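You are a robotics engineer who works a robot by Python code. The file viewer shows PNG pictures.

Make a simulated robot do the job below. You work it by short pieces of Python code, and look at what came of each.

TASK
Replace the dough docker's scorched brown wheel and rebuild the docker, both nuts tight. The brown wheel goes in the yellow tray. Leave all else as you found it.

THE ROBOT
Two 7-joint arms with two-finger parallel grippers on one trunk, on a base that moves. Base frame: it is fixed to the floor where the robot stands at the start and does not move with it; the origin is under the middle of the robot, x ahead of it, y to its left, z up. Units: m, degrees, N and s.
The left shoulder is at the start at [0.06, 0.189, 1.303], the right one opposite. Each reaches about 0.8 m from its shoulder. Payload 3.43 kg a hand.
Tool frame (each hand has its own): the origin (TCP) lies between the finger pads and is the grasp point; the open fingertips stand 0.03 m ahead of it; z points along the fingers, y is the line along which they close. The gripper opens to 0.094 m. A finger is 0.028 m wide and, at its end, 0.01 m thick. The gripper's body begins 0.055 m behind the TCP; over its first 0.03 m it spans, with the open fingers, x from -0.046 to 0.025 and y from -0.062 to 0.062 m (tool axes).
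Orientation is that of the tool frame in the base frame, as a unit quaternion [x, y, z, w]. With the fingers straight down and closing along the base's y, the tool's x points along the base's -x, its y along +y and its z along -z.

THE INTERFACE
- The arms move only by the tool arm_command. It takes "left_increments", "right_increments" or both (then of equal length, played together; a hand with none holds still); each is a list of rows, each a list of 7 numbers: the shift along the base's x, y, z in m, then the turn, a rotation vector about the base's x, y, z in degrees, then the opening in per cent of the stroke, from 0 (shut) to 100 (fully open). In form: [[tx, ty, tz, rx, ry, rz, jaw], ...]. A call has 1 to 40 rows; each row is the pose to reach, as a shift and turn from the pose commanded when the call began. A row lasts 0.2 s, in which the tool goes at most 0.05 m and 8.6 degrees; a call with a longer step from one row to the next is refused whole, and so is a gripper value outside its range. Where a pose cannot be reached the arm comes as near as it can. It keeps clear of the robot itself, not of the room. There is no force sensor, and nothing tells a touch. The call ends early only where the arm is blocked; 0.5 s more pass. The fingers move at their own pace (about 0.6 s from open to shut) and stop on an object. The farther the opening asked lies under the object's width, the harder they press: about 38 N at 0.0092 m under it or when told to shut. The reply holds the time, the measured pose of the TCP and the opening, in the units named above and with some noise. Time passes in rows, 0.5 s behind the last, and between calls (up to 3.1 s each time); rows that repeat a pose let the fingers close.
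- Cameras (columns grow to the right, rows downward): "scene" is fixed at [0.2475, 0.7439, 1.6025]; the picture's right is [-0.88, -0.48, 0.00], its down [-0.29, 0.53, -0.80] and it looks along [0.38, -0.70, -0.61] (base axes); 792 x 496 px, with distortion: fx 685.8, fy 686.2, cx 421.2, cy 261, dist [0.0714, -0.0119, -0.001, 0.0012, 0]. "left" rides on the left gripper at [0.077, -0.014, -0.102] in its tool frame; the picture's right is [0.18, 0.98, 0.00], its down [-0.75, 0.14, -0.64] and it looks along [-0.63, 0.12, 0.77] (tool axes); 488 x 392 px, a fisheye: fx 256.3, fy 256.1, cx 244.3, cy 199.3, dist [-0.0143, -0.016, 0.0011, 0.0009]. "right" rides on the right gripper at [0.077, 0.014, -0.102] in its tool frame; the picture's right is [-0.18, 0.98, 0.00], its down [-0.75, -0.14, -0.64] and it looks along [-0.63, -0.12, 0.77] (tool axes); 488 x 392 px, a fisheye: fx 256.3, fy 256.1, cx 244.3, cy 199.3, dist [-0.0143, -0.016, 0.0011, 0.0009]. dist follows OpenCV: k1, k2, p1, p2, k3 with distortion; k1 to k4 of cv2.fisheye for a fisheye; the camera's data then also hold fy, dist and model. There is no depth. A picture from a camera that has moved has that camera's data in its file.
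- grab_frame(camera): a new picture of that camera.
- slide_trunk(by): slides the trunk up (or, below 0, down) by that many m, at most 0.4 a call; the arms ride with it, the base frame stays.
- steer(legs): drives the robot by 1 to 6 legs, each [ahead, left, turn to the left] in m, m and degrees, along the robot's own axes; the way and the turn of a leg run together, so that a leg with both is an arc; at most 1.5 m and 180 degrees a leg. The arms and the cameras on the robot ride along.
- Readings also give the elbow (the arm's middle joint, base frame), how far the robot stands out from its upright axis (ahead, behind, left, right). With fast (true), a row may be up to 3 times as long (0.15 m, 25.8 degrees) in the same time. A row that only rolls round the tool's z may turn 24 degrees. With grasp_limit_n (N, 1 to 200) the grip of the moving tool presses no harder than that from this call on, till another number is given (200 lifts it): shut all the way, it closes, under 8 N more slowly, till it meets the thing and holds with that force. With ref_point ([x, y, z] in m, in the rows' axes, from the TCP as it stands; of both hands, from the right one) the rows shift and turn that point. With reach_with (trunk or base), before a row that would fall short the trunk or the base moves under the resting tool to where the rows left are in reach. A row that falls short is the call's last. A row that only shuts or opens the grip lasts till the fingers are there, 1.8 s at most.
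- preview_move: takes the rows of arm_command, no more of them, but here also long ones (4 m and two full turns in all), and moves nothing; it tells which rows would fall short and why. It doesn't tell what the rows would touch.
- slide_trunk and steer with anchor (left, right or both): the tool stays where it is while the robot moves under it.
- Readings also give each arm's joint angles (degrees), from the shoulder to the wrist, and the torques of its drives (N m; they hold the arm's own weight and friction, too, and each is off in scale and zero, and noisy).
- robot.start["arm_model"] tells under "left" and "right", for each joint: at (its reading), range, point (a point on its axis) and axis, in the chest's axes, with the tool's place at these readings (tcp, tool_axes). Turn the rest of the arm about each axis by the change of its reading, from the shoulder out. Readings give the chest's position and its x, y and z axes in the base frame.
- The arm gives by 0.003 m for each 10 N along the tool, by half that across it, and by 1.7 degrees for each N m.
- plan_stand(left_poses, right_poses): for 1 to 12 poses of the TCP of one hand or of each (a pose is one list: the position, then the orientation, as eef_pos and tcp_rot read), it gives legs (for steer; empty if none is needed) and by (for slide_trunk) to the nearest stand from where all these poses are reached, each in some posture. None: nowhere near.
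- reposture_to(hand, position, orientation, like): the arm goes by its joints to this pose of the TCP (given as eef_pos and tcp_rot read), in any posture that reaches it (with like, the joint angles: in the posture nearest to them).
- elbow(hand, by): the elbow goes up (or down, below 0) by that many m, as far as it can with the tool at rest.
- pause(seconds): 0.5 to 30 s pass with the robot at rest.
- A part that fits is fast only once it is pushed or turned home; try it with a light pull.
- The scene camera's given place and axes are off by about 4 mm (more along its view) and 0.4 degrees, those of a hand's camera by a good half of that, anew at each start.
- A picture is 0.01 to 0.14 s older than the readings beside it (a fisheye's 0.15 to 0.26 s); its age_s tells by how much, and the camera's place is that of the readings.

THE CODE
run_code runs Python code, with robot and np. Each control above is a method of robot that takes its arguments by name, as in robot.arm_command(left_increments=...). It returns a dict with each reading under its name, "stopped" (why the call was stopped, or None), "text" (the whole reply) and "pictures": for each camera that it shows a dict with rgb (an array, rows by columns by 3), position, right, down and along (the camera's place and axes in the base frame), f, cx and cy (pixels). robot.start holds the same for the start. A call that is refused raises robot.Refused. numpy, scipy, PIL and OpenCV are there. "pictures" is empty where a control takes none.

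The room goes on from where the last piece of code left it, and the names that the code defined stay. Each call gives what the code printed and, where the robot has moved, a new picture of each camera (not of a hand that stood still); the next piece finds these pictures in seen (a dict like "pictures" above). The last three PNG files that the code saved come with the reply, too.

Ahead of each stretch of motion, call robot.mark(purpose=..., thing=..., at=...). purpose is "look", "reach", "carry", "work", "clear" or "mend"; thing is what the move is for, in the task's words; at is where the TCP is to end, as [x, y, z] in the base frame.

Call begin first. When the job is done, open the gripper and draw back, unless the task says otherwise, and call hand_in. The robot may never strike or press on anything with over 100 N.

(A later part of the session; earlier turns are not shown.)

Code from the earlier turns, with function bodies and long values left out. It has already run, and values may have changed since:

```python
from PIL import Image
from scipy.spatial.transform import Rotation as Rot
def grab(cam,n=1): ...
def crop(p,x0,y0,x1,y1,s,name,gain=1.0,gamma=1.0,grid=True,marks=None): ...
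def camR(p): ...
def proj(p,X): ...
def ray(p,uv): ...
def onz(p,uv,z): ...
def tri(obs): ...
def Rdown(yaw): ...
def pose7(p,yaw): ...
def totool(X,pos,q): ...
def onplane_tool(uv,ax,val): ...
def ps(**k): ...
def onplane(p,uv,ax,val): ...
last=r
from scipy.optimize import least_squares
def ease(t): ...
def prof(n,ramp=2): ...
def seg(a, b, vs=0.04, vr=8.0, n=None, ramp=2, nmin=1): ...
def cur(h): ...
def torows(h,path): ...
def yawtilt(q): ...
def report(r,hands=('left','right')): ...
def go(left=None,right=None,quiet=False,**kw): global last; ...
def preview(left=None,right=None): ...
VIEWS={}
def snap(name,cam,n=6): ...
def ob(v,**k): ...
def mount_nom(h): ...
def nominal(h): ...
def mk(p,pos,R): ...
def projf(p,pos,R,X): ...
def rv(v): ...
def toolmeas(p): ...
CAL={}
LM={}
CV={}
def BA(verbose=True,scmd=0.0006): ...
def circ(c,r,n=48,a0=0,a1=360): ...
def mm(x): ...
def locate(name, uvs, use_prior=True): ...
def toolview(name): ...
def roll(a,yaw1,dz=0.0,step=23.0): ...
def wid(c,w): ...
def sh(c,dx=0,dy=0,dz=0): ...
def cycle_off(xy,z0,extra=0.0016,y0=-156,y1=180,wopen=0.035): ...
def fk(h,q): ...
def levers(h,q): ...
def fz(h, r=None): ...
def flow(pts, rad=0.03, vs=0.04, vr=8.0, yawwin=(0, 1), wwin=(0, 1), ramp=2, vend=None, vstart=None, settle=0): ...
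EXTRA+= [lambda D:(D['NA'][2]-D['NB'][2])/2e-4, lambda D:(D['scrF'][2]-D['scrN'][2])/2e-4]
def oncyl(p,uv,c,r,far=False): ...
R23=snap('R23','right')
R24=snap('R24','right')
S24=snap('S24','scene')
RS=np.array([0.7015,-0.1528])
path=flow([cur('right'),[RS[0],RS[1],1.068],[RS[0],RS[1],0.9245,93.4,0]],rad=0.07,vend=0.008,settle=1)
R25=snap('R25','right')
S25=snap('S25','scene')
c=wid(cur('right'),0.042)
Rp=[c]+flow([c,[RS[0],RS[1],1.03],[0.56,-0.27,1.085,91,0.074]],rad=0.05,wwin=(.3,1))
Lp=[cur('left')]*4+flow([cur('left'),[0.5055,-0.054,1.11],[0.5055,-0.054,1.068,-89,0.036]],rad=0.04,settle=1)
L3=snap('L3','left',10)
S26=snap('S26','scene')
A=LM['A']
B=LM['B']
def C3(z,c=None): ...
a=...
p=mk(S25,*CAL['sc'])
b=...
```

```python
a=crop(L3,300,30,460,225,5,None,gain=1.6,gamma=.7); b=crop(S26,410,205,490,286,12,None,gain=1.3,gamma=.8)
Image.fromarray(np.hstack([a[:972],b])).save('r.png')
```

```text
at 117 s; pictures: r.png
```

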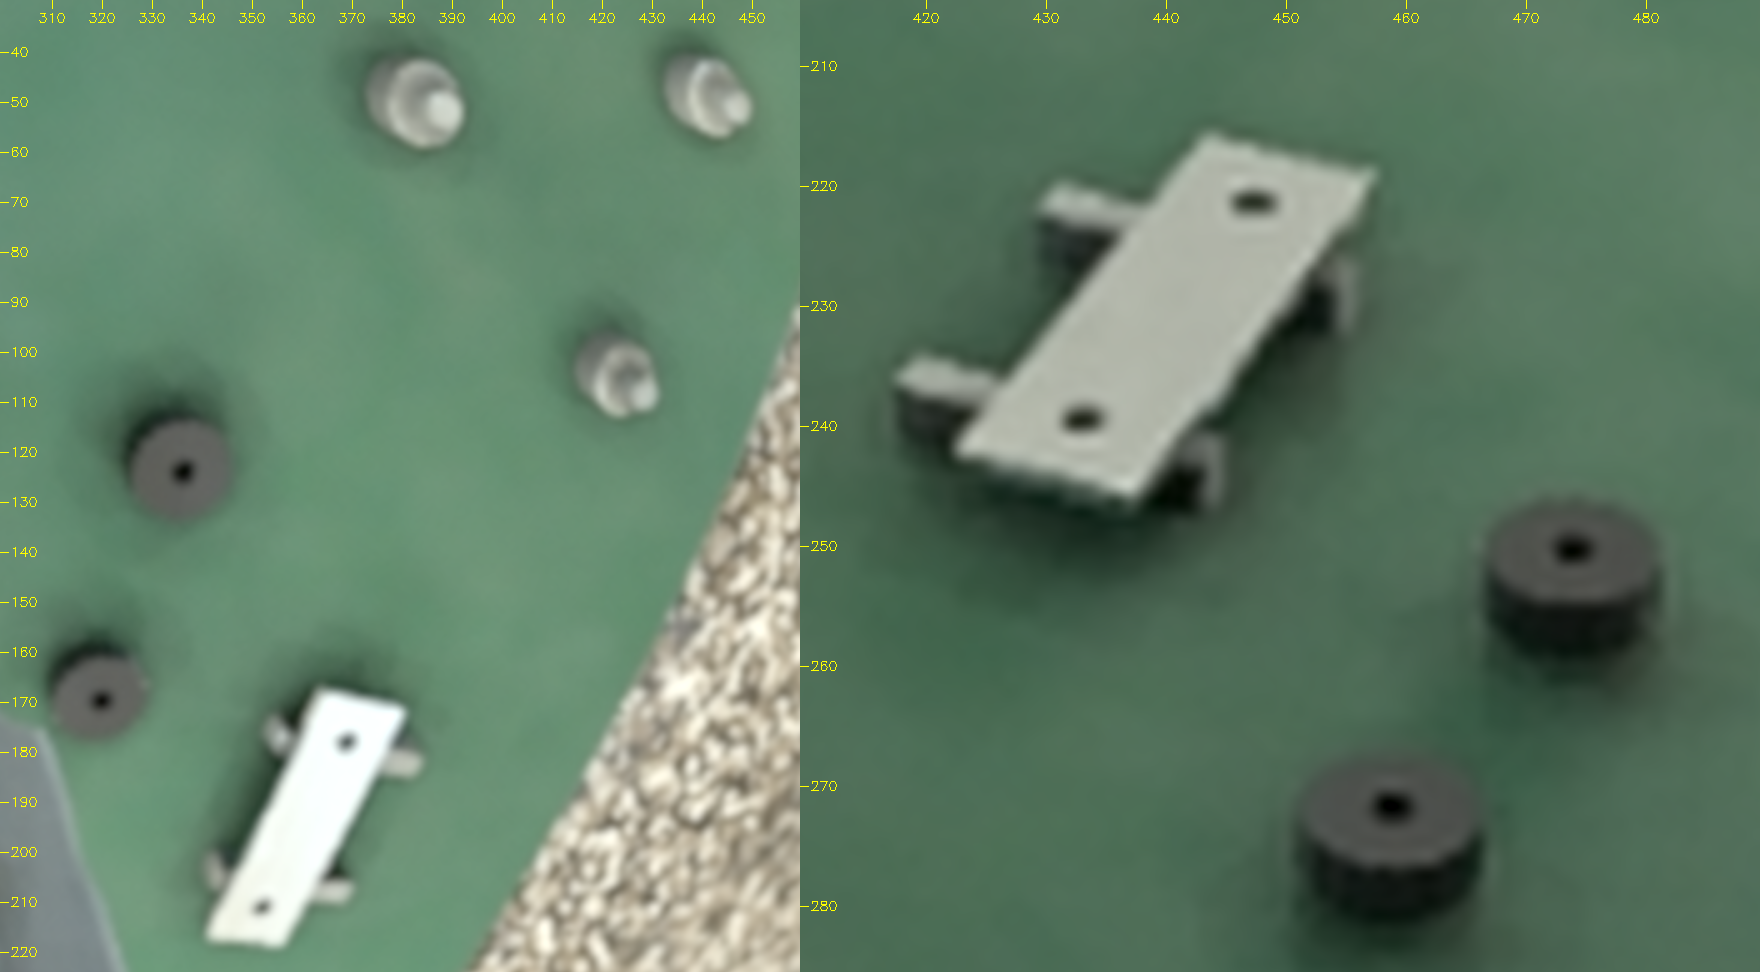

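```python
ob('L3',NA=(336.1,123.8,.25),NB=(319.8,169.6,.25),b1=(388.3,51.3,.4),a2=(447,51,.5),a1=(428.3,108,.5),hA=(368.8,177.8,.25),hB=(352.1,210.9,.25),bar1f=(384,182.3,.7),bar2f=(370,207.7,.7))
ob('S26',hA=(433,239.3,.25),hB=(447.2,221.3,.25),NA=(458.7,271.7,.25))
ob('R25',hA=(252.3,206,.3),hB=(231.2,112.7,.3),NB=(368,189.8,.7),bar2f=(177,133.5,.5)); VIEWS['R25']['free']=False
ob('R22',scrN=(268.5,94.5,.5),NA=(143.8,138.8,.7),NB=(122.8,83.8,.7))
PG=('b1','b2','a1','a2','a3','a4')
EXTRA+=[lambda D:(D['hA'][2]-D['hB'][2])/2e-4]
BA(1)
from scipy.ndimage import map_coordinates, gaussian_filter
def edgepts(p,X,Xo,rng=2.5,chan=None,sign=0,sig=0.6):
    # X model points, Xo the same points pushed outward; returns edge pixels, normals, strength
    img=p['f32'] if chan is None else chan(p['f32'])[...,None]
    img=gaussian_filter(img,(sig,sig,0)); U=proj(p,X); T=np.gradient(U,axis=0); N=np.c_[T[:,1],-T[:,0]]; N/=np.linalg.norm(N,axis=1)[:,None]
    N*=np.sign(np.sum(N*(proj(p,Xo)-U),1))[:,None]
    s=np.arange(-rng-.5,rng+.51,.125); Q=U[:,None]+N[:,None]*s[None,:,None]
    V=np.stack([map_coordinates(img[...,k],[Q[...,1],Q[...,0]],order=3,mode='nearest') for k in range(img.shape[2])],-1)
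    G=(V[:,8:]-V[:,:-8]); G=np.linalg.norm(G,axis=2) if sign==0 else sign*G[...,0]; sm=s[4:-4]
    i=G.argmax(1); ok=(i>0)&(i<len(sm)-1)
    return U+N*sm[i][:,None],N,np.where(ok,G.max(1),0)
def fitcirc(p,c,r,arcs=((0,360),),free='xyr',it=3,rng=2.5,chan=None,sign=0,minG=4):
    c=np.array(c,float); x=np.r_[c,r]; idx=['xyzr'.index(k) for k in free]
    for k in range(it):
        E=[];Nn=[];Tt=[]
        for a0,a1 in arcs:
            t=np.radians(np.arange(a0,a1+.1,5.)); D=np.c_[np.cos(t),np.sin(t),0*t]
            e,n,g=edgepts(p,x[:3]+D*x[3],x[:3]+D*x[3]*1.1,rng if k==0 else 1.5,chan,sign); m=g>minG; E.append(e[m]);Nn.append(n[m]);Tt.append(D[m])
        E=np.vstack(E);Nn=np.vstack(Nn);Tt=np.vstack(Tt)
        def res(d):
            y=x.copy(); y[idx]+=d*1e-3; return np.sum((proj(p,y[:3]+Tt*y[3])-E)*Nn,1)
        s=least_squares(res,np.zeros(len(idx)),loss='cauchy',f_scale=.3); x[idx]+=s.x*1e-3
    return x,len(E),round(float(np.median(np.abs(s.fun))),2),E
blue=lambda f:(f[...,2]-(f[...,0]+f[...,1])/2)
A=LM['A'];B=LM['B']
p=CV['L3']
print('hub',fitcirc(p,C3(1.0098),.018,arcs=((0,360),))[:3])
print('spacer top far',fitcirc(p,C3(1.0178),.0105,arcs=((175,245),(295,365)),chan=blue,sign=-1)[:3])
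print('spacer bottom near',fitcirc(p,C3(1.0098),.0105,arcs=((15,165),),chan=blue,sign=-1)[:3])
```

```text
cost 76.56087847107737 n 404 189
scene [-4.2717 -6.4886 -3.6333  0.1874 -0.4141  0.105 ] 
left [-0.0632  2.4989 -1.6513 -0.1757 -0.0227 -0.1524] [0.4496 0.3764 1.2615 0.1037 0.1039 0.1017] 
right [-2.7741  0.0088  0.7923 -0.0847 -0.063   0.0228] [0.4037 0.2703 1.2558 0.0715 0.0985 0.0833] 
tip [-0.4563  0.45    0.518 ] [0.4181 0.2319 1.4323] 
off {'left': array([-0.0909,  0.2284, -0.2285]), 'right': array([-0.2389,  0.7848,  0.8319])}
L0 d [-0.28  0.02  0.37  0.    0.   -0.  ] tcp-cmd [ 0.2  0.2 -0.7]
L1 d [ 0.61  0.45 -0.36 -0.01 -0.02  0.02] tcp-cmd [1.2 0.  0.3]
L2 d [ 0.94  0.74  0.62  0.04 -0.01  0.02] tcp-cmd [-0.9  0.6 -0.8]
L3 d [ 0.22 -0.2   0.06 -0.02 -0.01 -0.04] tcp-cmd [-0.7  0.1  0.3]
R0 d [-0.3   0.11  0.63  0.01 -0.01 -0.03] tcp-cmd [0.3 0.6 0.2]
R1 d [ 0.62 -0.31  0.19 -0.04 -0.02 -0.03] tcp-cmd [0.8 0.1 0.2]
R14 d [-0.43 -0.12 -0.3  -0.   -0.    0.01] tcp-cmd [-1.2 -1.1  2.7]
R15 d [-0.13 -0.05 -0.48  0.02  0.    0.02] tcp-cmd [0.1 1.5 1.2]
R2 d [ 0.63  0.42 -0.59  0.   -0.05  0.03] tcp-cmd [0.  1.3 1.5]
R21 d [-0.7  -0.69 -0.63 -0.   -0.    0.01] tcp-cmd [-0.7  1.2  1.7]
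R22 d [-0.36 -0.2   0.05 -0.01  0.01 -0.01] tcp-cmd [-0.5  0.8  1. ]
R25 d [-0.78 -0.34 -0.27 -0.    0.    0.  ] tcp-cmd [-1.6  0.1  1.6]
R3 d [-0.22 -0.3   0.05  0.    0.01 -0.  ] tcp-cmd [-1.4  0.6  0.9]
R4 d [ 0.44  0.64  0.85  0.01 -0.   -0.  ] tcp-cmd [-1.3  0.8  0.8]
A [ 0.5056 -0.0539  1.0376] [0.27 0.3  1.28]
B [ 0.5094 -0.1158  1.0375] [0.27 0.29 1.29]
NA [ 0.6184 -0.0609  0.9073] [0.32 0.34 1.36]
NB [ 0.6219 -0.126   0.9073] [0.31 0.29 1.36]
a1 [0.732  0.0045 0.9137] [0.85 0.76 1.46]
a2 [0.7274 0.0881 0.9138] [0.76 0.69 1.46]
a3 [0.7218 0.1736 0.9138] [0.87 0.82 1.46]
a4 [0.7166 0.2578 0.9138] [0.89 0.87 1.47]
b1 [0.6451 0.0441 0.9138] [0.57 0.54 1.46]
b2 [0.6396 0.1286 0.9138] [0.64 0.65 1.46]
bar1f [ 0.7297 -0.1255  0.9032] [0.62 0.41 1.41]
bar1n [ 0.6803 -0.1284  0.9033] [0.47 0.36 1.41]
bar2f [ 0.7328 -0.175   0.9032] [0.61 0.43 1.41]
bar2n [ 0.6834 -0.1778  0.9033] [0.53 0.42 1.41]
hA [ 0.698  -0.1215  0.9069] [0.47 0.43 1.4 ]
hB [ 0.7018 -0.1834  0.9069] [0.49 0.42 1.41]
matFL [0.7798 0.3186 0.8912] [2.4  1.69 3.58]
matNR [ 0.4337 -0.5356  0.8919] [1.42 3.55 3.32]
pcAf [ 0.5192 -0.0392  1.024 ] [0.51 0.55 1.41]
pcAn [ 0.4906 -0.0407  1.024 ] [0.75 0.8  1.41]
pcBf [ 0.5242 -0.1288  1.0239] [0.4  0.42 1.41]
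pcBn [ 0.4962 -0.1307  1.0239] [0.51 0.69 1.42]
post [ 0.7402 -0.3004  0.9324] [2.4  3.15 3.07]
scrF [ 0.5337 -0.0835  0.9031] [0.4  0.39 1.42]
scrN [ 0.4816 -0.0867  0.9031] [0.42 0.37 1.41]
spare [0.6345 0.2135 0.9128] [0.66 0.65 1.55]
hub (array([ 0.506 , -0.0541,  1.0098,  0.0179]), 59, 0.26)
spacer top far (array([ 0.506 , -0.0543,  1.0178,  0.0107]), 28, 0.06)
spacer bottom near (array([ 0.5064, -0.0532,  1.0098,  0.0093]), 29, 0.11)
at 117 s; pictures: none, as the robot has not moved
```

```python
AXL=np.array([0.5066,-0.0543])
b=np.array([AXL[0],AXL[1],1.0375,-89,0.034])
r=go(left=seg(cur('left'),b,n=4)+[b]); print(fz('left'))
L4=snap('L4','left',10); S27=snap('S27','scene')
def inhand(name,z,r=0.0105,arcs=((120,170),(190,240)),c=(0,0),**k):
    # circle in the tool frame (z along the fingers)
    x,n,m,E=fitcirc(toolview(name),[c[0],c[1],z],r,arcs=arcs,**k); return np.round(x*1e3,2),n,m
p=locate('L4',{'NA':(0,0,1e4)})
tv=toolview('L4')
print(inhand('L4',0.0202,arcs=((95,160),(200,265)),chan=blue,sign=-1))
a=crop(p,195,105,295,205,9,None,gain=1.3,gamma=.8,marks=[(proj(tv,circ([0,0,.0202],.0107,36)),(0,255,0)),(proj(tv,circ([0,0,.0282],.018,48)),(255,0,0))])
pS=mk(S27,*CAL['sc'])
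b_=crop(pS,500,195,560,270,12,None,gain=1.3,gamma=.8)
Image.fromarray(np.hstack([a,b_])).save('r.png')
```

```text
left cmd [ 0.5066 -0.0543  1.0375] -89.0 | err mm [-1.1  0.6  1.2] yawerr 0.13 tilt [0.16 0.16] w 0.0347
   q [-35.9, 35.5, 32.7, 83.5, -0.1, 28.1, -52.8] tau [-0.66, -17.32, -9.78, -2.28, -0.02, -0.07, 0.02]
t 118.5 stopped None chest [0.1135, -0.0011, 1.3102]
TEXT: ["left joints allow a turn about the tool's z of: [120.0, -220.0]"]
(0.8, array([ 1.4,  0.1, -0.1]))
L4 tcp [ 0.5058 -0.0535  1.0384] tcp-cmd [-0.8   0.78  0.95] d [ 0.  0.  0.  0. -0.  0.] res [344.1 134.7]
(array([-0.77, -1.94, 20.2 , 10.26]), 26, 0.15)
at 118 s; pictures: scene, left, r.png
```

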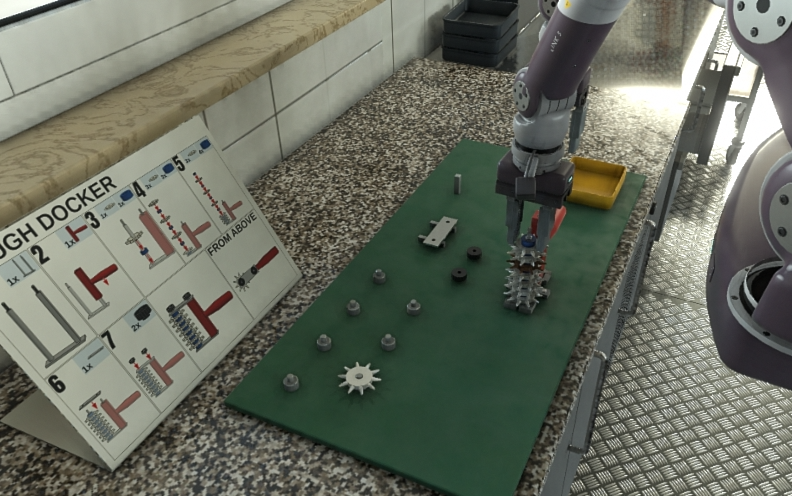

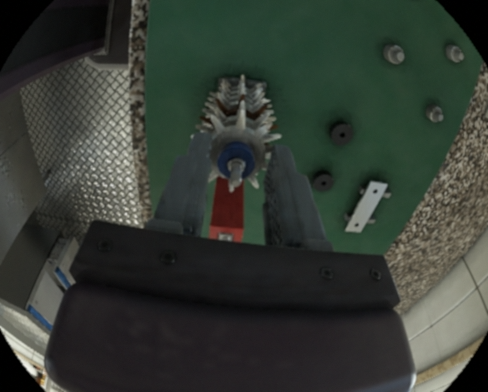

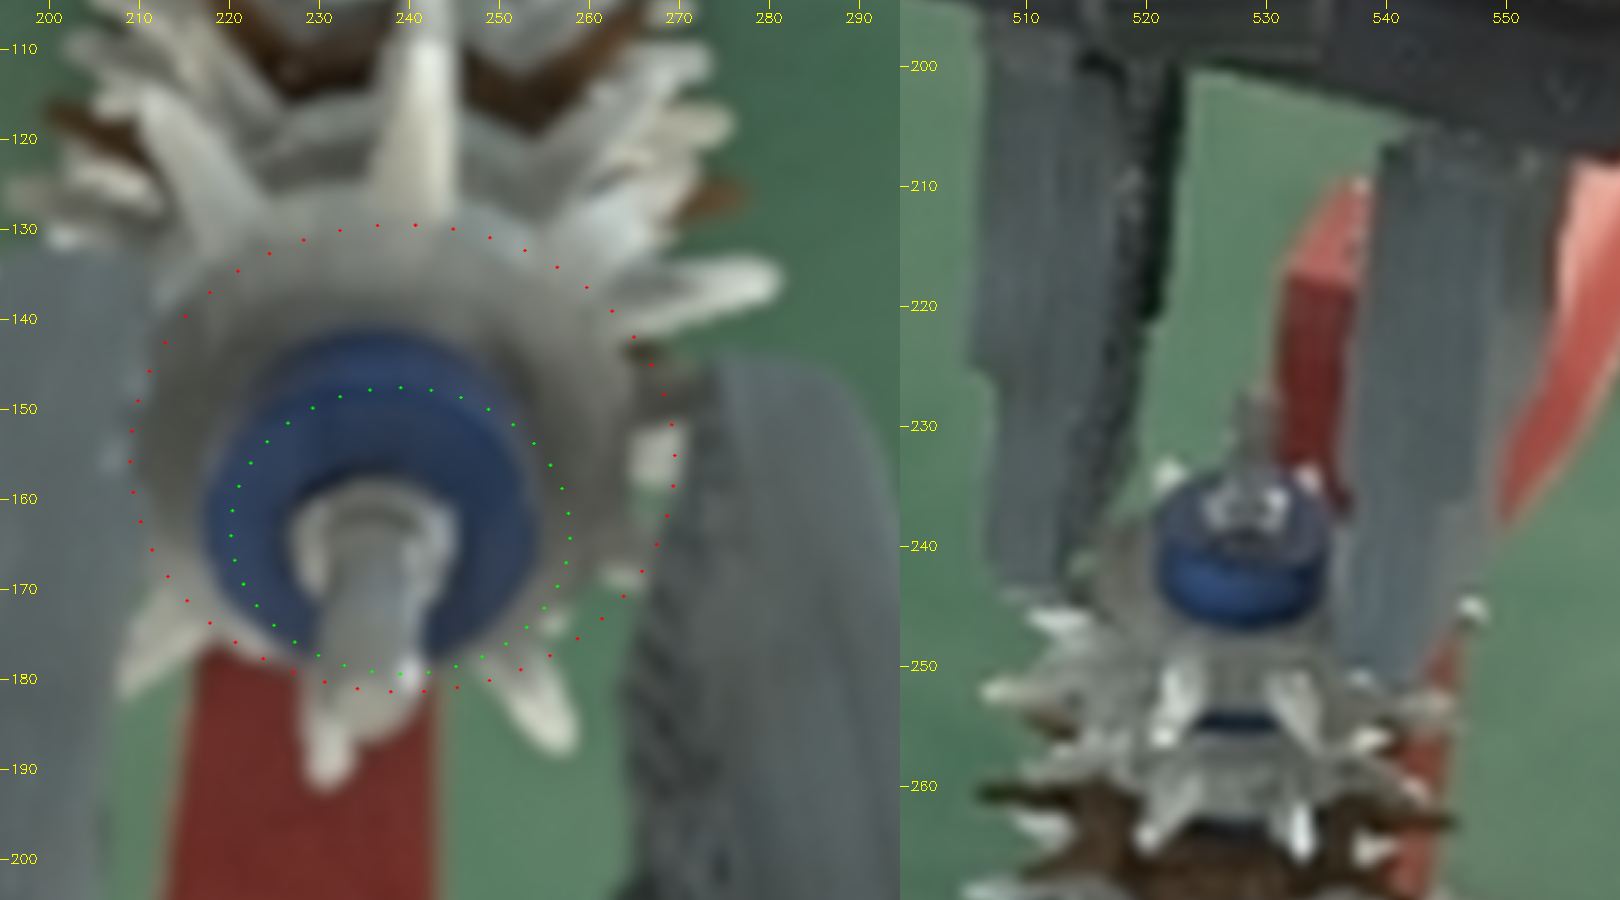

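```python
def darkspot(p,X,r,rng=4):
    # sub-pixel centre of a small dark hole near the projection of X
    g=p['f32'].mean(2); u0=proj(p,X)[0]; rp=np.linalg.norm(proj(p,circ(X,r,8))-u0,axis=1).mean()
    D=gaussian_filter(g,rp*0.6)-gaussian_filter(g,rp*1.2)
    s=np.arange(-rng,rng+.01,.1); uu,vv=np.meshgrid(u0[0]+s,u0[1]+s)
    V=map_coordinates(D,[vv,uu],order=3,mode='nearest'); i=np.unravel_index(V.argmin(),V.shape)
    ok=0<i[0]<len(s)-1 and 0<i[1]<len(s)-1
    return (uu[i],vv[i]),(-V.min() if ok else 0)
def autoloc(name,keys=('NA','NB','hA','hB'),extra={},minv=1.0):
    p=VIEWS[name]; h=p['cam']; pm,Rm,_=toolmeas(p); M=CAL['M'][h]; q=mk(p,pm+Rm@M[0],M[1]@Rm.T); uv={}
    for k in keys:
        u0=proj(q,LM[k])[0]
        if 5<u0[0]<483 and 5<u0[1]<228:
            u,v=darkspot(q,LM[k],.0033)
            if v>minv: uv[k]=(u[0],u[1],.25)
    uv.update(extra); print({k:np.round(v[:2],1).tolist() for k,v in uv.items()})
    return locate(name,uv)
p=autoloc('L3'); print('spacer',fitcirc(p,C3(1.0176),.0105,arcs=((175,245),(295,365)),chan=blue,sign=-1)[:3])
p=autoloc('L4'); print('spacer',fitcirc(p,C3(1.0176),.0105,arcs=((175,245),(295,365)),chan=blue,sign=-1,rng=4)[:3])
print(np.degrees(Rot.from_matrix(CV['L3']['T'][1]@CV['L4']['T'][1].T).as_rotvec()))
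for n in('L3','L4'): print(VIEWS[n]['tcp'],toolmeas(VIEWS[n])[2],VIEWS[n]['joints'],fk('left',VIEWS[n]['joints'])[0][-1])
```

```text
{'NA': [336.2, 123.9], 'NB': [319.8, 169.7], 'hA': [368.9, 177.9], 'hB': [352.1, 211.0]}
L3 tcp [ 0.5046 -0.0538  1.0684] tcp-cmd [-0.92  0.17  0.42] d [-0.03 -0.12  0.16 -0.01 -0.01 -0.01] res [ 0.  -0.1  0.   0.  -0.1  0.   0.   0.1]
spacer (array([ 0.5058, -0.0544,  1.0176,  0.0107]), 28, 0.06)
{'NA': [342.1, 134.6], 'NB': [323.3, 183.0], 'hA': [374.9, 191.0], 'hB': [356.4, 224.6]}
L4 tcp [ 0.5073 -0.0529  1.0392] tcp-cmd [0.72 1.44 1.68] d [ 1.52  0.65  0.73  0.01 -0.06  0.04] res [ 0.2 -0.   0.1  0.1  0.2 -0.1 -0.   0.1]
spacer (array([ 0.5056, -0.054 ,  1.0176,  0.0107]), 29, 0.12)
[0.1833 0.0104 0.0209]
[ 0.5055 -0.0544  1.0685] [ 0.5037 -0.053   1.068 ] [-36.2  31.3  31.5  85.8  -0.4  31.2 -52.2] [ 0.3906 -0.0528 -0.2394]
[ 0.5055 -0.0537  1.0387] [ 0.5061 -0.0533  1.0382] [-35.9  35.5  32.7  83.5  -0.1  28.1 -52.8] [ 0.3925 -0.0522 -0.2697]
at 118 s; pictures: none, as the robot has not moved
```

```python
robot.mark(purpose="carry",thing="top spacer",at=[0.52,0.065,0.921])
AXL=np.array([0.5055,-0.0549])
b=np.array([AXL[0],AXL[1],1.0366,-89,0.028])
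r=go(left=[b,wid(b,0),wid(b,0)],grasp_limit_n=14); print(fz('left'))
L5=snap('L5','left',10); p=autoloc('L5')
print(inhand('L5',0.0202,arcs=((130,160),(200,230)),chan=blue,sign=-1,free='xy',r=.0107))
b=sh(cur('left'),dz=34)
r=go(left=seg(cur('left'),b,n=6)+[b]); print(fz('left'))
L6=snap('L6','left',10); S28=snap('S28','scene'); p=autoloc('L6')
tv=toolview('L6'); ms=[(proj(tv,circ([0,0,.0202],.0107,36)),(0,255,0)),(proj(tv,circ([0,0,.0202],.0055,20)),(0,255,0))]
a=crop(L5,205,115,275,195,10,None,gain=1.5,gamma=.8,marks=ms);b=crop(L6,205,115,275,195,10,None,gain=1.5,gamma=.8,marks=ms); c=crop(S28,508,195,552,275,10,None,gain=1.3,gamma=.8)
Image.fromarray(np.hstack([a,b,c])).save('r.png')
```

```text
left cmd [ 0.5055 -0.0549  1.0366] -89.0 | err mm [-0.2  0.7  0.9] yawerr 0.3 tilt [-0.08  0.08] w 0.0214
   q [-36.0, 35.9, 32.6, 83.3, -0.1, 28.4, -52.8] tau [-1.2, -16.06, -9.76, -2.65, 0.17, -0.07, -0.01]
t 120.2 stopped None chest [0.1132, -0.0008, 1.3102]
TEXT: ["left joints allow a turn about the tool's z of: [120.0, -220.0]"]
(-0.7, array([-1.7,  0.1,  2.5]))
{'NA': [344.1, 136.3], 'NB': [324.9, 184.9], 'hA': [376.6, 192.7], 'hB': [357.9, 226.3]}
L5 tcp [ 0.5062 -0.0531  1.0371] tcp-cmd [0.68 1.82 0.53] d [ 0.45  0.79  0.03  0.02 -0.02  0.01] res [ 0.1 -0.2  0.1 -0.   0.1 -0.1 -0.2  0.2]
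(array([-2.14, -0.17, 20.2 , 10.7 ]), 9, 0.15)
left cmd [ 0.5055 -0.0549  1.0706] -89.0 | err mm [ 0.  -0.8  1.2] yawerr 0.3 tilt [-0.16  0.16] w 0.0214
   q [-36.2, 31.4, 31.1, 85.4, -0.1, 32.3, -52.5] tau [-0.56, -16.14, -10.03, -2.93, -0.01, 0.17, 0.01]
t 121.7 stopped None chest [0.1133, -0.001, 1.3101]
TEXT: ["left joints allow a turn about the tool's z of: [120.0, -220.0]"]
(-0.2, array([-0.8,  0.2,  1.7]))
{'NA': [335.8, 122.6], 'NB': [319.6, 168.4], 'hA': [368.7, 176.9], 'hB': [351.8, 210.0]}
L6 tcp [ 0.5055 -0.0545  1.0713] tcp-cmd [-0.04  0.4   0.67] d [-0.02  0.69 -0.42  0.03  0.02  0.03] res [ 0.  -0.  -0.  -0.1 -0.1 -0.1  0.2 -0. ]
at 122 s; pictures: scene, left, r.png
```

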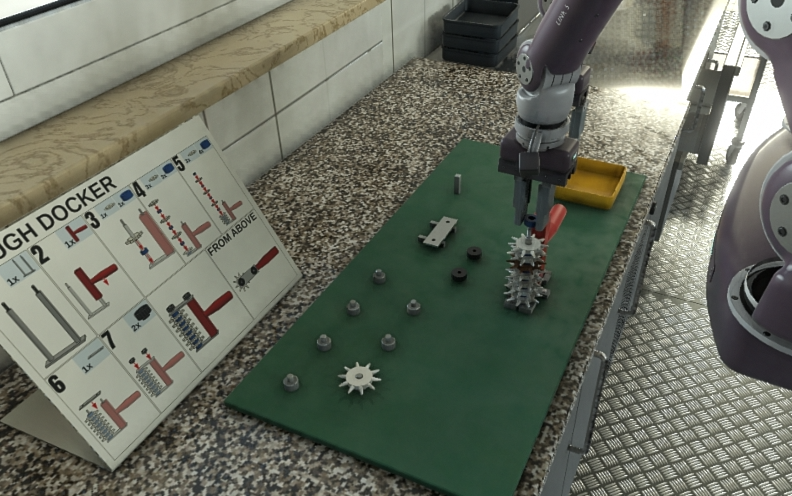

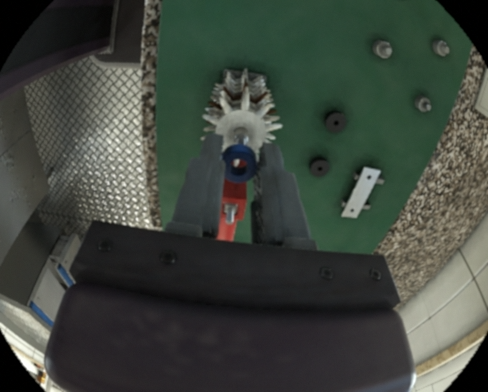

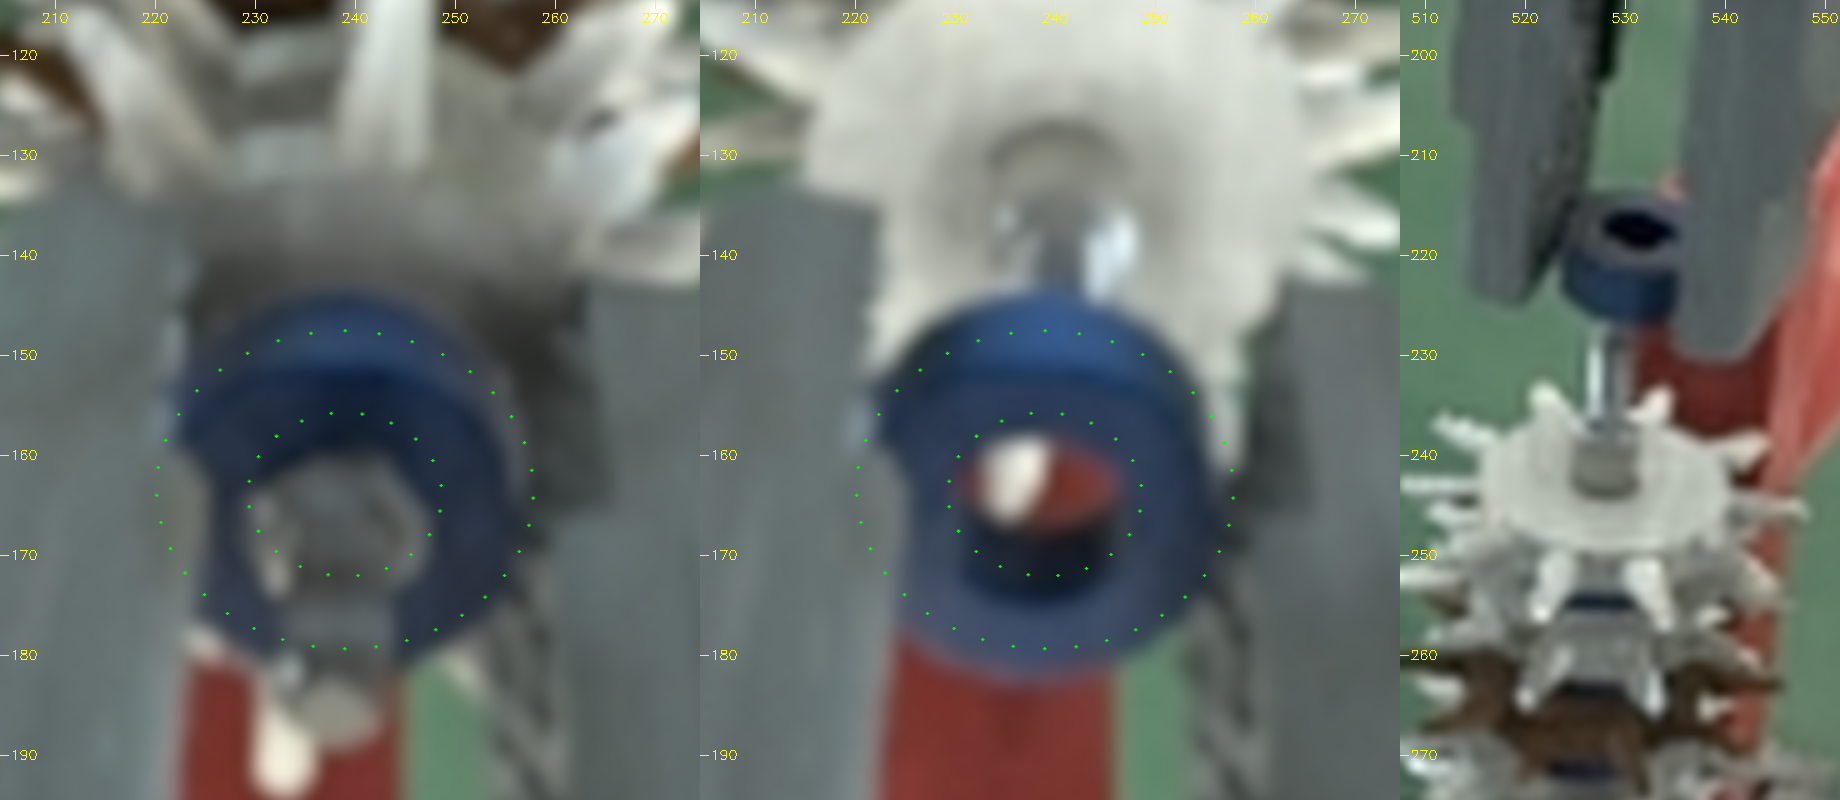

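```python
SP=[np.array([0.524,0.160]),np.array([0.527,0.110]),np.array([0.530,0.060])]
def setdown_spacer(i,z=0.9198):
    c=cur('left')
    path=flow([c,[SP[i][0],SP[i][1],c[2]],[SP[i][0],SP[i][1],z,-89,0]],rad=0.06,vend=0.008,settle=1)
    r=go(left=path); print(fz('left')); return r
r=setdown_spacer(0)
L7=snap('L7','left'); S29=snap('S29','scene'); p=locate('L7',{})
pS=mk(S29,*CAL['sc']); u=proj(pS,[*SP[0],.9])[0].astype(int)
a=crop(L7,195,115,285,195,8,None,gain=1.5,gamma=.8); c=crop(S29,u[0]-32,u[1]-35,u[0]+32,u[1]+29,10,None,gain=1.5,gamma=.8)
Image.fromarray(np.hstack([a,c])).save('r.png')
```

```text
left cmd [0.524  0.16   0.9198] -89.0 | err mm [0.4 0.3 2.1] yawerr 0.3 tilt [-0.08  0.24] w 0.0214
   q [-4.6, 46.6, 42.0, 81.8, -1.1, 9.7, -83.2] tau [-0.5, -12.87, -5.98, -1.16, -0.02, 0.01, 0.02]
t 124.8 stopped None chest [0.1126, 0.0004, 1.3103]
TEXT: ["left joints allow a turn about the tool's z of: [90.0, -250.0]"]
(-7.3, array([-8.4, -7. , 12. ]))
L7 tcp [0.5251 0.1609 0.9223] tcp-cmd [1.06 0.92 2.46] d [0. 0. 0. 0. 0. 0.] res
at 125 s; pictures: scene, left, r.png
```

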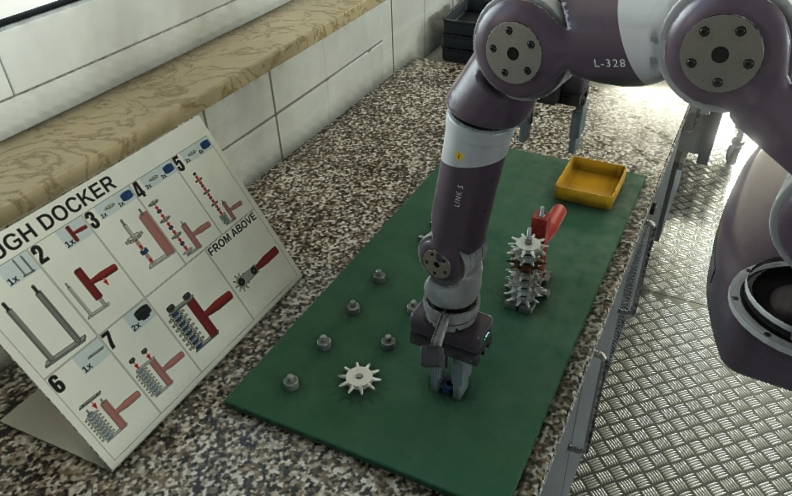

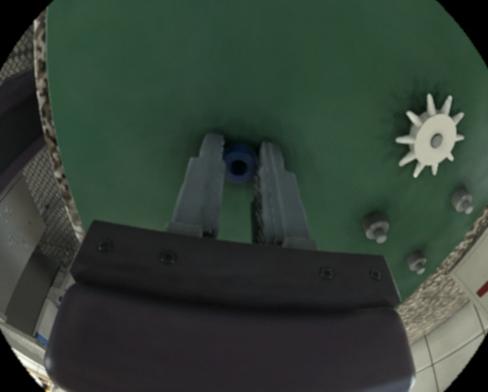

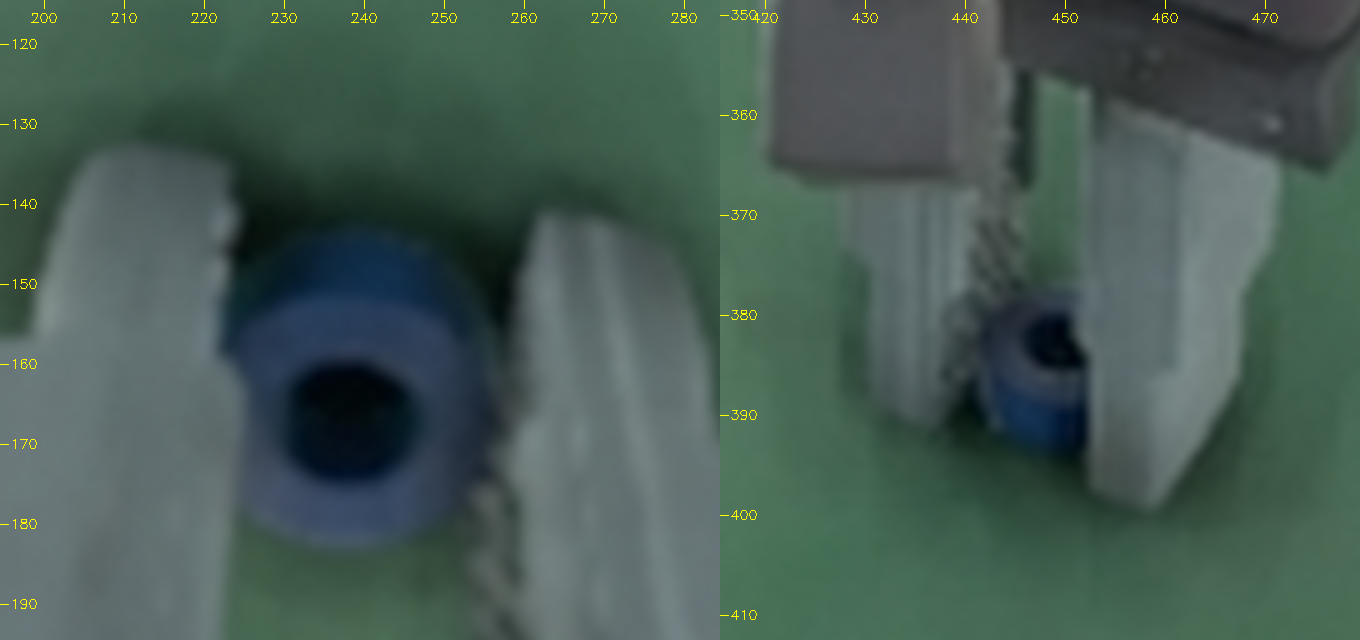

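```python
def azim(p,uvs,z,c):
    X=onz(p,uvs,z); d=X[:,:2]-c[:2]; return np.round(np.degrees(np.arctan2(d[:,1],d[:,0]))%36,1),np.round(np.linalg.norm(d,axis=1),4)
print(azim(CV['L3'],[(202.5,118.5),(283,128),(236,169),(259,165.5),(214,160),(246,93)],1.0055,np.array([.5058,-.0542])))
print(azim(CV['L2'],[(288,55),(338,54.3),(304.5,31),(320,31),(307.3,77.5),(322,77.5)],.909,LM['spare']))
robot.mark(purpose="reach",thing="first white wheel",at=[0.5057,-0.054,1.026])
AXL=np.array([0.5055,-0.0550])
c=cur('left'); c1=wid(sh(c,dz=1.2),0.034)
path=[c1]+flow([c1,[c[0],c[1],1.075],[AXL[0],AXL[1],1.075],[AXL[0],AXL[1],1.0254,-88,0.070]],rad=[0.06,0.025],wwin=(.1,.6),vend=0.01,settle=1)
print(len(path)); r=go(left=path); print(fz('left'))
L8=snap('L8','left',10); S30=snap('S30','scene'); p=autoloc('L8')
x,n,m,E=fitcirc(p,C3(1.0096),.018); print(x,n,m,'in tool',CV['L8']['T'][1].T@(x[:3]-CV['L8']['T'][0])*1e3)
tv=toolview('L8')
a=crop(p,165,105,315,215,7,None,gain=1.2,gamma=.9,marks=[(proj(tv,circ([0,0,.0164],.018,48)),(255,0,0)),(E,(0,255,0))])
b_=crop(S30,492,200,562,277,10,None,gain=1.3,gamma=.8)
Image.fromarray(np.hstack([a,b_])).save('r.png')
```

```text
(array([23.5, 20.8, 22.1, 20.3, 22.7, 23.7]), array([0.0294, 0.0299, 0.0307, 0.0304, 0.0303, 0.0304]))
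(array([21.8, 20.8, 20.5, 21.1, 22.4, 20.7]), array([0.0305, 0.0307, 0.0302, 0.0304, 0.031 , 0.0317]))
17
left cmd [ 0.5055 -0.055   1.0254] -88.0 | err mm [ 0.4  0.1 -0.1] yawerr -0.05 tilt [-0.32 -0.17] w 0.0701
   q [-36.1, 37.5, 33.1, 82.4, 0.4, 27.0, -52.3] tau [-0.34, -17.51, -9.37, -2.38, 0.06, -0.02, -0.03]
t 128.3 stopped None chest [0.1129, -0.0017, 1.3089]
TEXT: ["left joints allow a turn about the tool's z of: [120.0, -220.0]"]
(0.7, array([ 1.5, -0.9,  1.5]))
{'NA': [349.2, 140.9], 'NB': [326.2, 193.3], 'hA': [380.1, 198.6]}
L8 tcp [ 0.5063 -0.0544  1.0239] tcp-cmd [ 0.81  0.59 -1.51] d [ 0.94  0.38 -1.07  0.04 -0.03 -0.  ] res [-0.7  0.8  1.1 -1.9 -0.3  1. ]
[ 0.507  -0.0522  1.0096  0.0175] 61 0.14 in tool [ 2.1932  0.7623 14.2869]
at 128 s; pictures: scene, left, r.png
```

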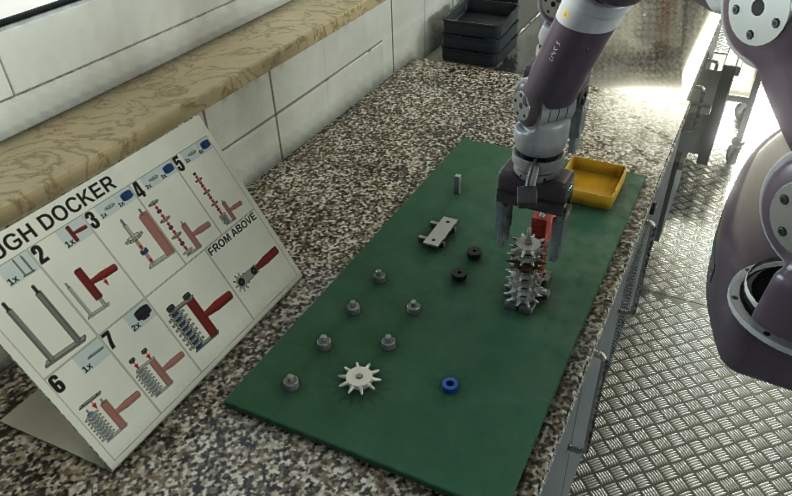

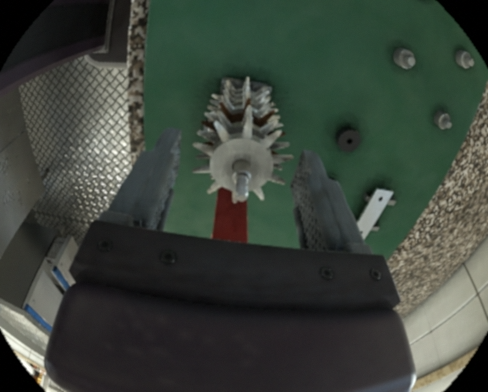

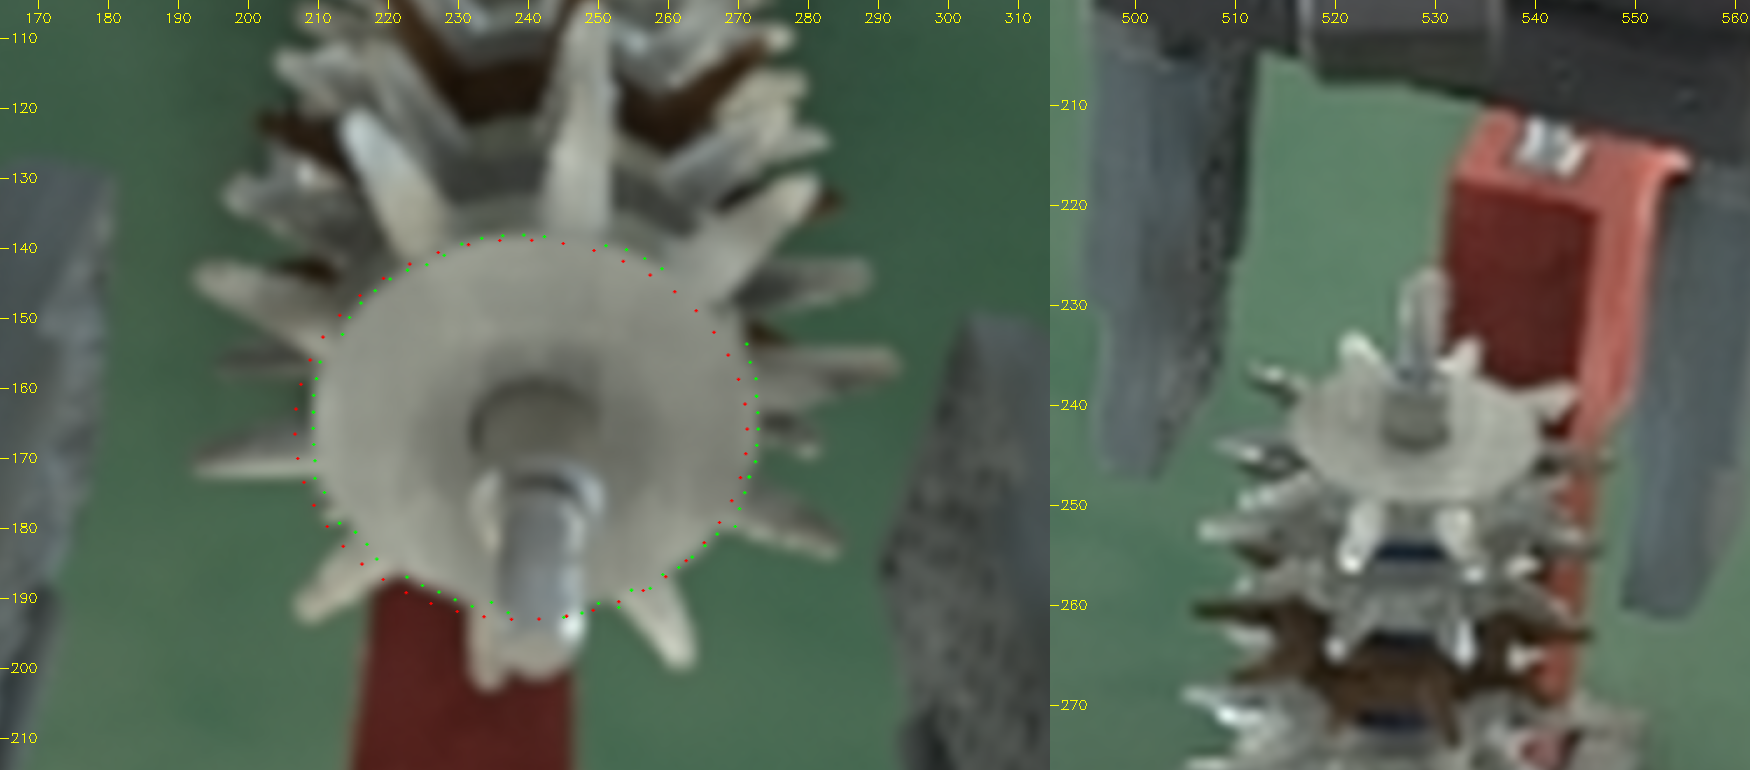

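```python
import io,contextlib
def autoloc(name,keys=('NA','NB','hA','hB'),extra={},minv=1.0):
    p=VIEWS[name]; h=p['cam']; pm,Rm,_=toolmeas(p); M=CAL['M'][h]; q=mk(p,pm+Rm@M[0],M[1]@Rm.T); uv={}
    for k in keys:
        u0=proj(q,LM[k])[0]
        if 5<u0[0]<483 and 5<u0[1]<228:
            # hidden by a finger?
            d=Rm.T@(LM[k]-q['position']); hid=False; w=last[h+'_grip_width'] if 'w' not in p else p['w']
            for zt in np.arange(-.05,.028,.002):
                X=M[0]+d*(zt-M[0][2])/d[2]
                if abs(X[0])<.017 and w/2-.003<abs(X[1])<w/2+(.013 if zt>.008 else .02): hid=True
            if hid: continue
            u,v=darkspot(q,LM[k],.0033)
            if v>minv: uv[k]=(u[0],u[1],.25)
    uv.update(extra); print({k:np.round(v[:2],1).tolist() for k,v in uv.items()})
    return locate(name,uv)
p=autoloc('L8')
robot.mark(purpose="carry",thing="first white wheel",at=[0.6396,0.1286,0.9295])
b=np.array([0.5061,-0.0548,1.0254,-86.6,0.064])
r=go(left=[b,wid(b,0),wid(b,0)],grasp_limit_n=16); print(fz('left'))
L9=snap('L9','left',8); p=autoloc('L9')
b=sh(cur('left'),dz=44)
r=go(left=seg(cur('left'),b,n=7)+[b]); print(fz('left'))
L10=snap('L10','left',10); S31=snap('S31','scene'); p=autoloc('L10')
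tv=toolview('L10'); ms=[(proj(tv,circ([0,0,.0164],.0177,48)),(255,0,0)),(proj(tv,circ([0,0,.0164],.0053,20)),(0,255,0))]
print(inhand('L9',.0164,r=.0177,arcs=((0,360),)),inhand('L10',.0164,r=.0177,arcs=((0,360),)),inhand('L10',.0164,r=.0053,arcs=((0,360),)))
a=crop(L9,180,105,300,210,6,None,gain=1.2,gamma=.9,marks=ms);b=crop(L10,180,105,300,210,6,None,gain=1.2,gamma=.9,marks=ms); c=crop(S31,500,190,560,280,7,None,gain=1.3,gamma=.8)
Image.fromarray(np.hstack([a,b,c])).save('r.png')
```

```text
{'NA': [349.2, 140.9], 'hA': [380.1, 198.6]}
L8 tcp [ 0.5054 -0.0549  1.0252] tcp-cmd [-0.09  0.11 -0.23] d [ 0.04 -0.1   0.21 -0.01 -0.01  0.  ] res [-0.1 -0.   0.1  0.1]
left cmd [ 0.5061 -0.0548  1.0254] -86.6 | err mm [-1.4 -0.6  1.1] yawerr 0.09 tilt [-0.17  0.32] w 0.0567
   q [-36.2, 37.6, 32.8, 82.2, -0.4, 27.6, -50.0] tau [-0.31, -16.54, -10.03, -2.45, 0.06, 0.09, -0.04]
t 129.8 stopped None chest [0.1129, -0.0016, 1.3089]
TEXT: ["left joints allow a turn about the tool's z of: [120.0, -220.0]"]
(0.0, array([-0.9,  1.1,  1.8]))
{'NA': [346.6, 143.6], 'hA': [376.2, 201.5]}
L9 tcp [ 0.5058 -0.0542  1.0265] tcp-cmd [-0.25  0.59  1.1 ] d [ 0.59  0.99  0.04  0.02 -0.02  0.04] res [ 0.  -0.1  0.2 -0. ]
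left cmd [ 0.5061 -0.0548  1.0694] -86.6 | err mm [-1.5  1.8  1.4] yawerr -0.08 tilt [-0.09  0.24] w 0.0567
   q [-36.0, 31.5, 31.2, 85.4, -0.4, 32.1, -50.2] tau [-0.42, -16.04, -10.17, -2.73, -0.05, 0.14, 0.0]
t 131.5 stopped None chest [0.1128, -0.0016, 1.3089]
TEXT: ["left joints allow a turn about the tool's z of: [120.0, -220.0]"]
(-0.3, array([-1. ,  0.7,  0.7]))
{'NA': [333.5, 127.3], 'hA': [364.0, 182.2]}
L10 tcp [ 0.5056 -0.053   1.0699] tcp-cmd [-0.49  1.85  0.52] d [-0.2   0.87 -0.59  0.04  0.03  0.03] res [ 0.  -0.1 -0.  -0.3]
(array([ 0.79, -0.33, 16.4 , 17.74]), 55, 0.27) (array([ 0.83, -0.32, 16.4 , 17.7 ]), 67, 0.12) (array([ 0.89, -0.41, 16.4 ,  5.06]), 73, 0.11)
at 132 s; pictures: scene, left, r.png
```

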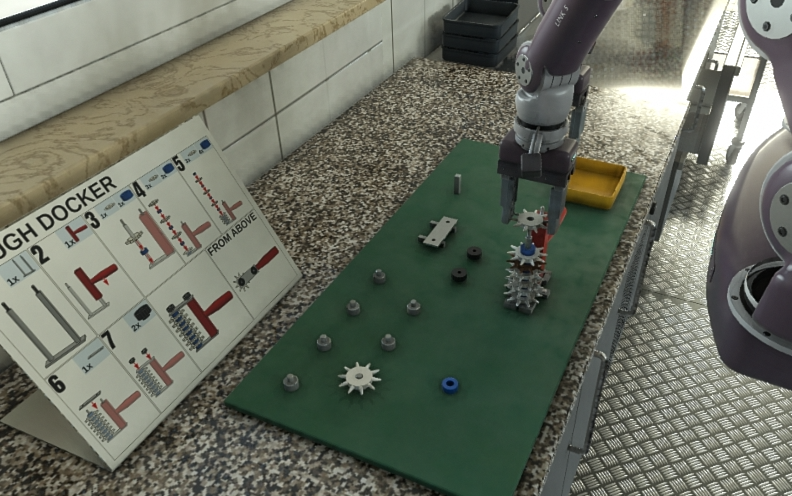

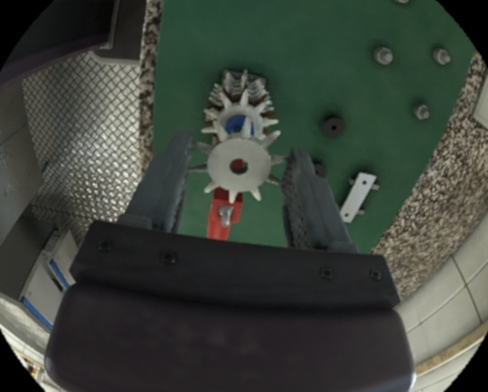

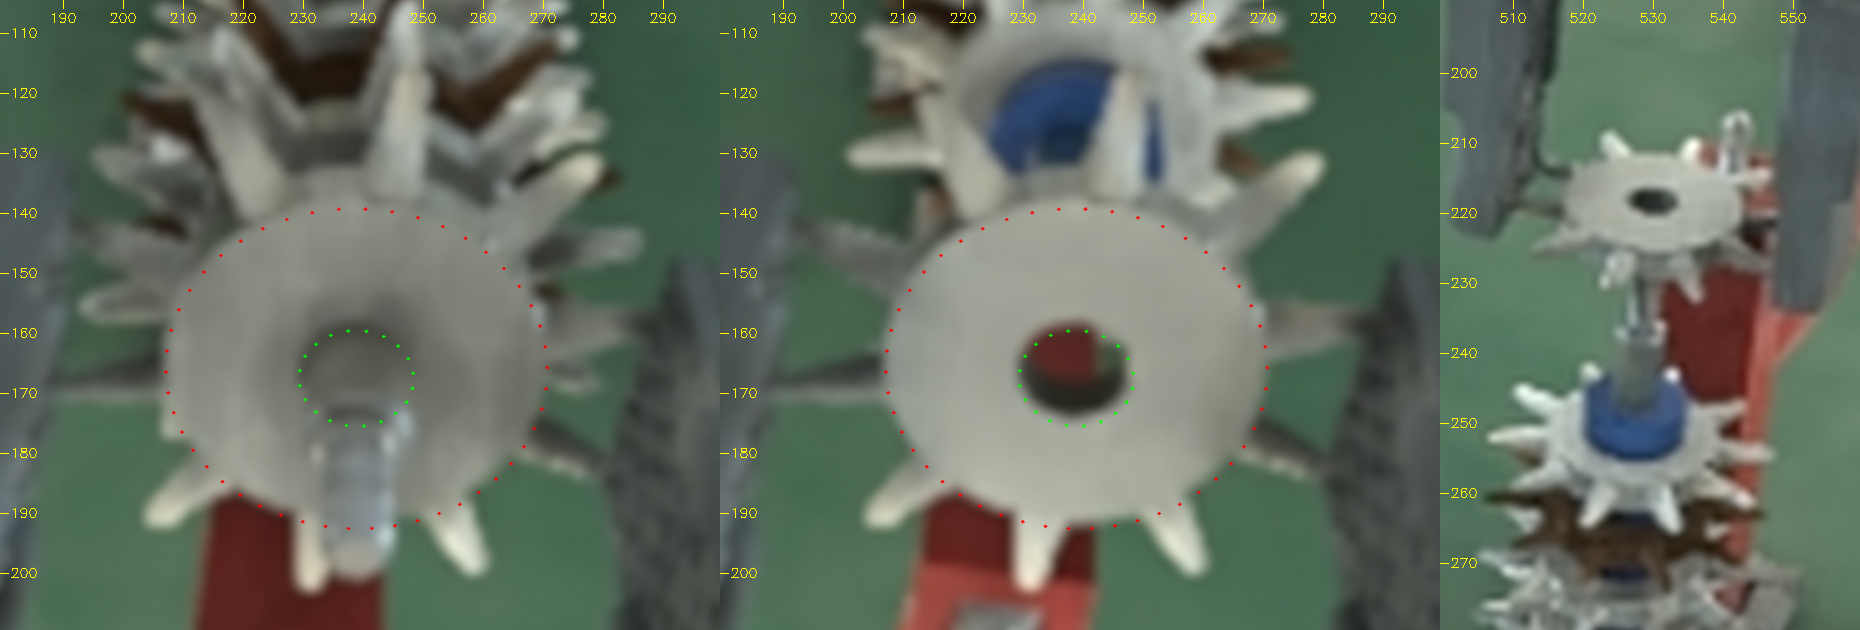

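```python
def Rz(yaw): return Rdown(yaw).as_matrix()
def tcp_for(target_xy,inh,yaw): return np.array(target_xy[:2])-(Rz(yaw)@np.array([inh[0],inh[1],0])*1e-3)[:2]
t=tcp_for(LM['b2'],(0.6,-0.3),-86.6)-np.array([0.0,0.0005]); print(t)
c=cur('left')
path=flow([c,[t[0],t[1],c[2]],[t[0],t[1],0.9425,-86.6,0]],rad=0.07,vend=0.012,settle=1)
r=go(left=path); print(fz('left'))
L11=snap('L11','left',10); S32=snap('S32','scene')
p=locate('L11',{})
def pegmarks(p,keys): 
    return [(proj(p,np.vstack([circ(LM[k],.0042,12) for k in keys])),(255,255,0)),(proj(p,np.vstack([circ(LM[k]-mm(8.5),.010,24) for k in keys])),(255,0,0))]
crop(p,170,0,440,235,4,'r.png',gain=1.2,gamma=.9,marks=pegmarks(p,('b1','b2','a1','a2','a3','a4'))+[(proj(p,circ(LM['spare'],.0177,40)),(255,0,0))])
print('spare',fitcirc(p,LM['spare'],.0177,arcs=((190,350),))[:3], fitcirc(p,LM['spare'],.0052,arcs=((0,360),))[:3])
print(inhand('L11',.0168,r=.0177,arcs=((0,360),)))
```

```text
[0.6399 0.1275]
left cmd [0.6399 0.1275 0.9425] -86.6 | err mm [ 0.1  0.6 -0.8] yawerr -0.08 tilt [-0.09  0.24] w 0.0567
   q [-7.5, 60.9, 26.2, 61.1, -0.5, 31.9, -78.7] tau [-0.56, -20.12, -9.93, -2.63, -0.02, -0.05, 0.0]
t 134.5 stopped None chest [0.1141, -0.0006, 1.3095]
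TEXT: ["left joints allow a turn about the tool's z of: [90.0, -250.0]"]
(0.7, array([ 1.3, -0.5,  0.1]))
L11 tcp [0.6403 0.1283 0.9428] tcp-cmd [0.38 0.78 0.35] d [0. 0. 0. 0. 0. 0.] res 
spare (array([0.6355, 0.2125, 0.9128, 0.0177]), 30, 0.11) (array([0.6355, 0.2126, 0.9128, 0.0053]), 73, 0.11)
(array([ 0.5 , -0.28, 16.8 , 17.79]), 70, 0.12)
at 134 s; pictures: scene, left, r.png
```

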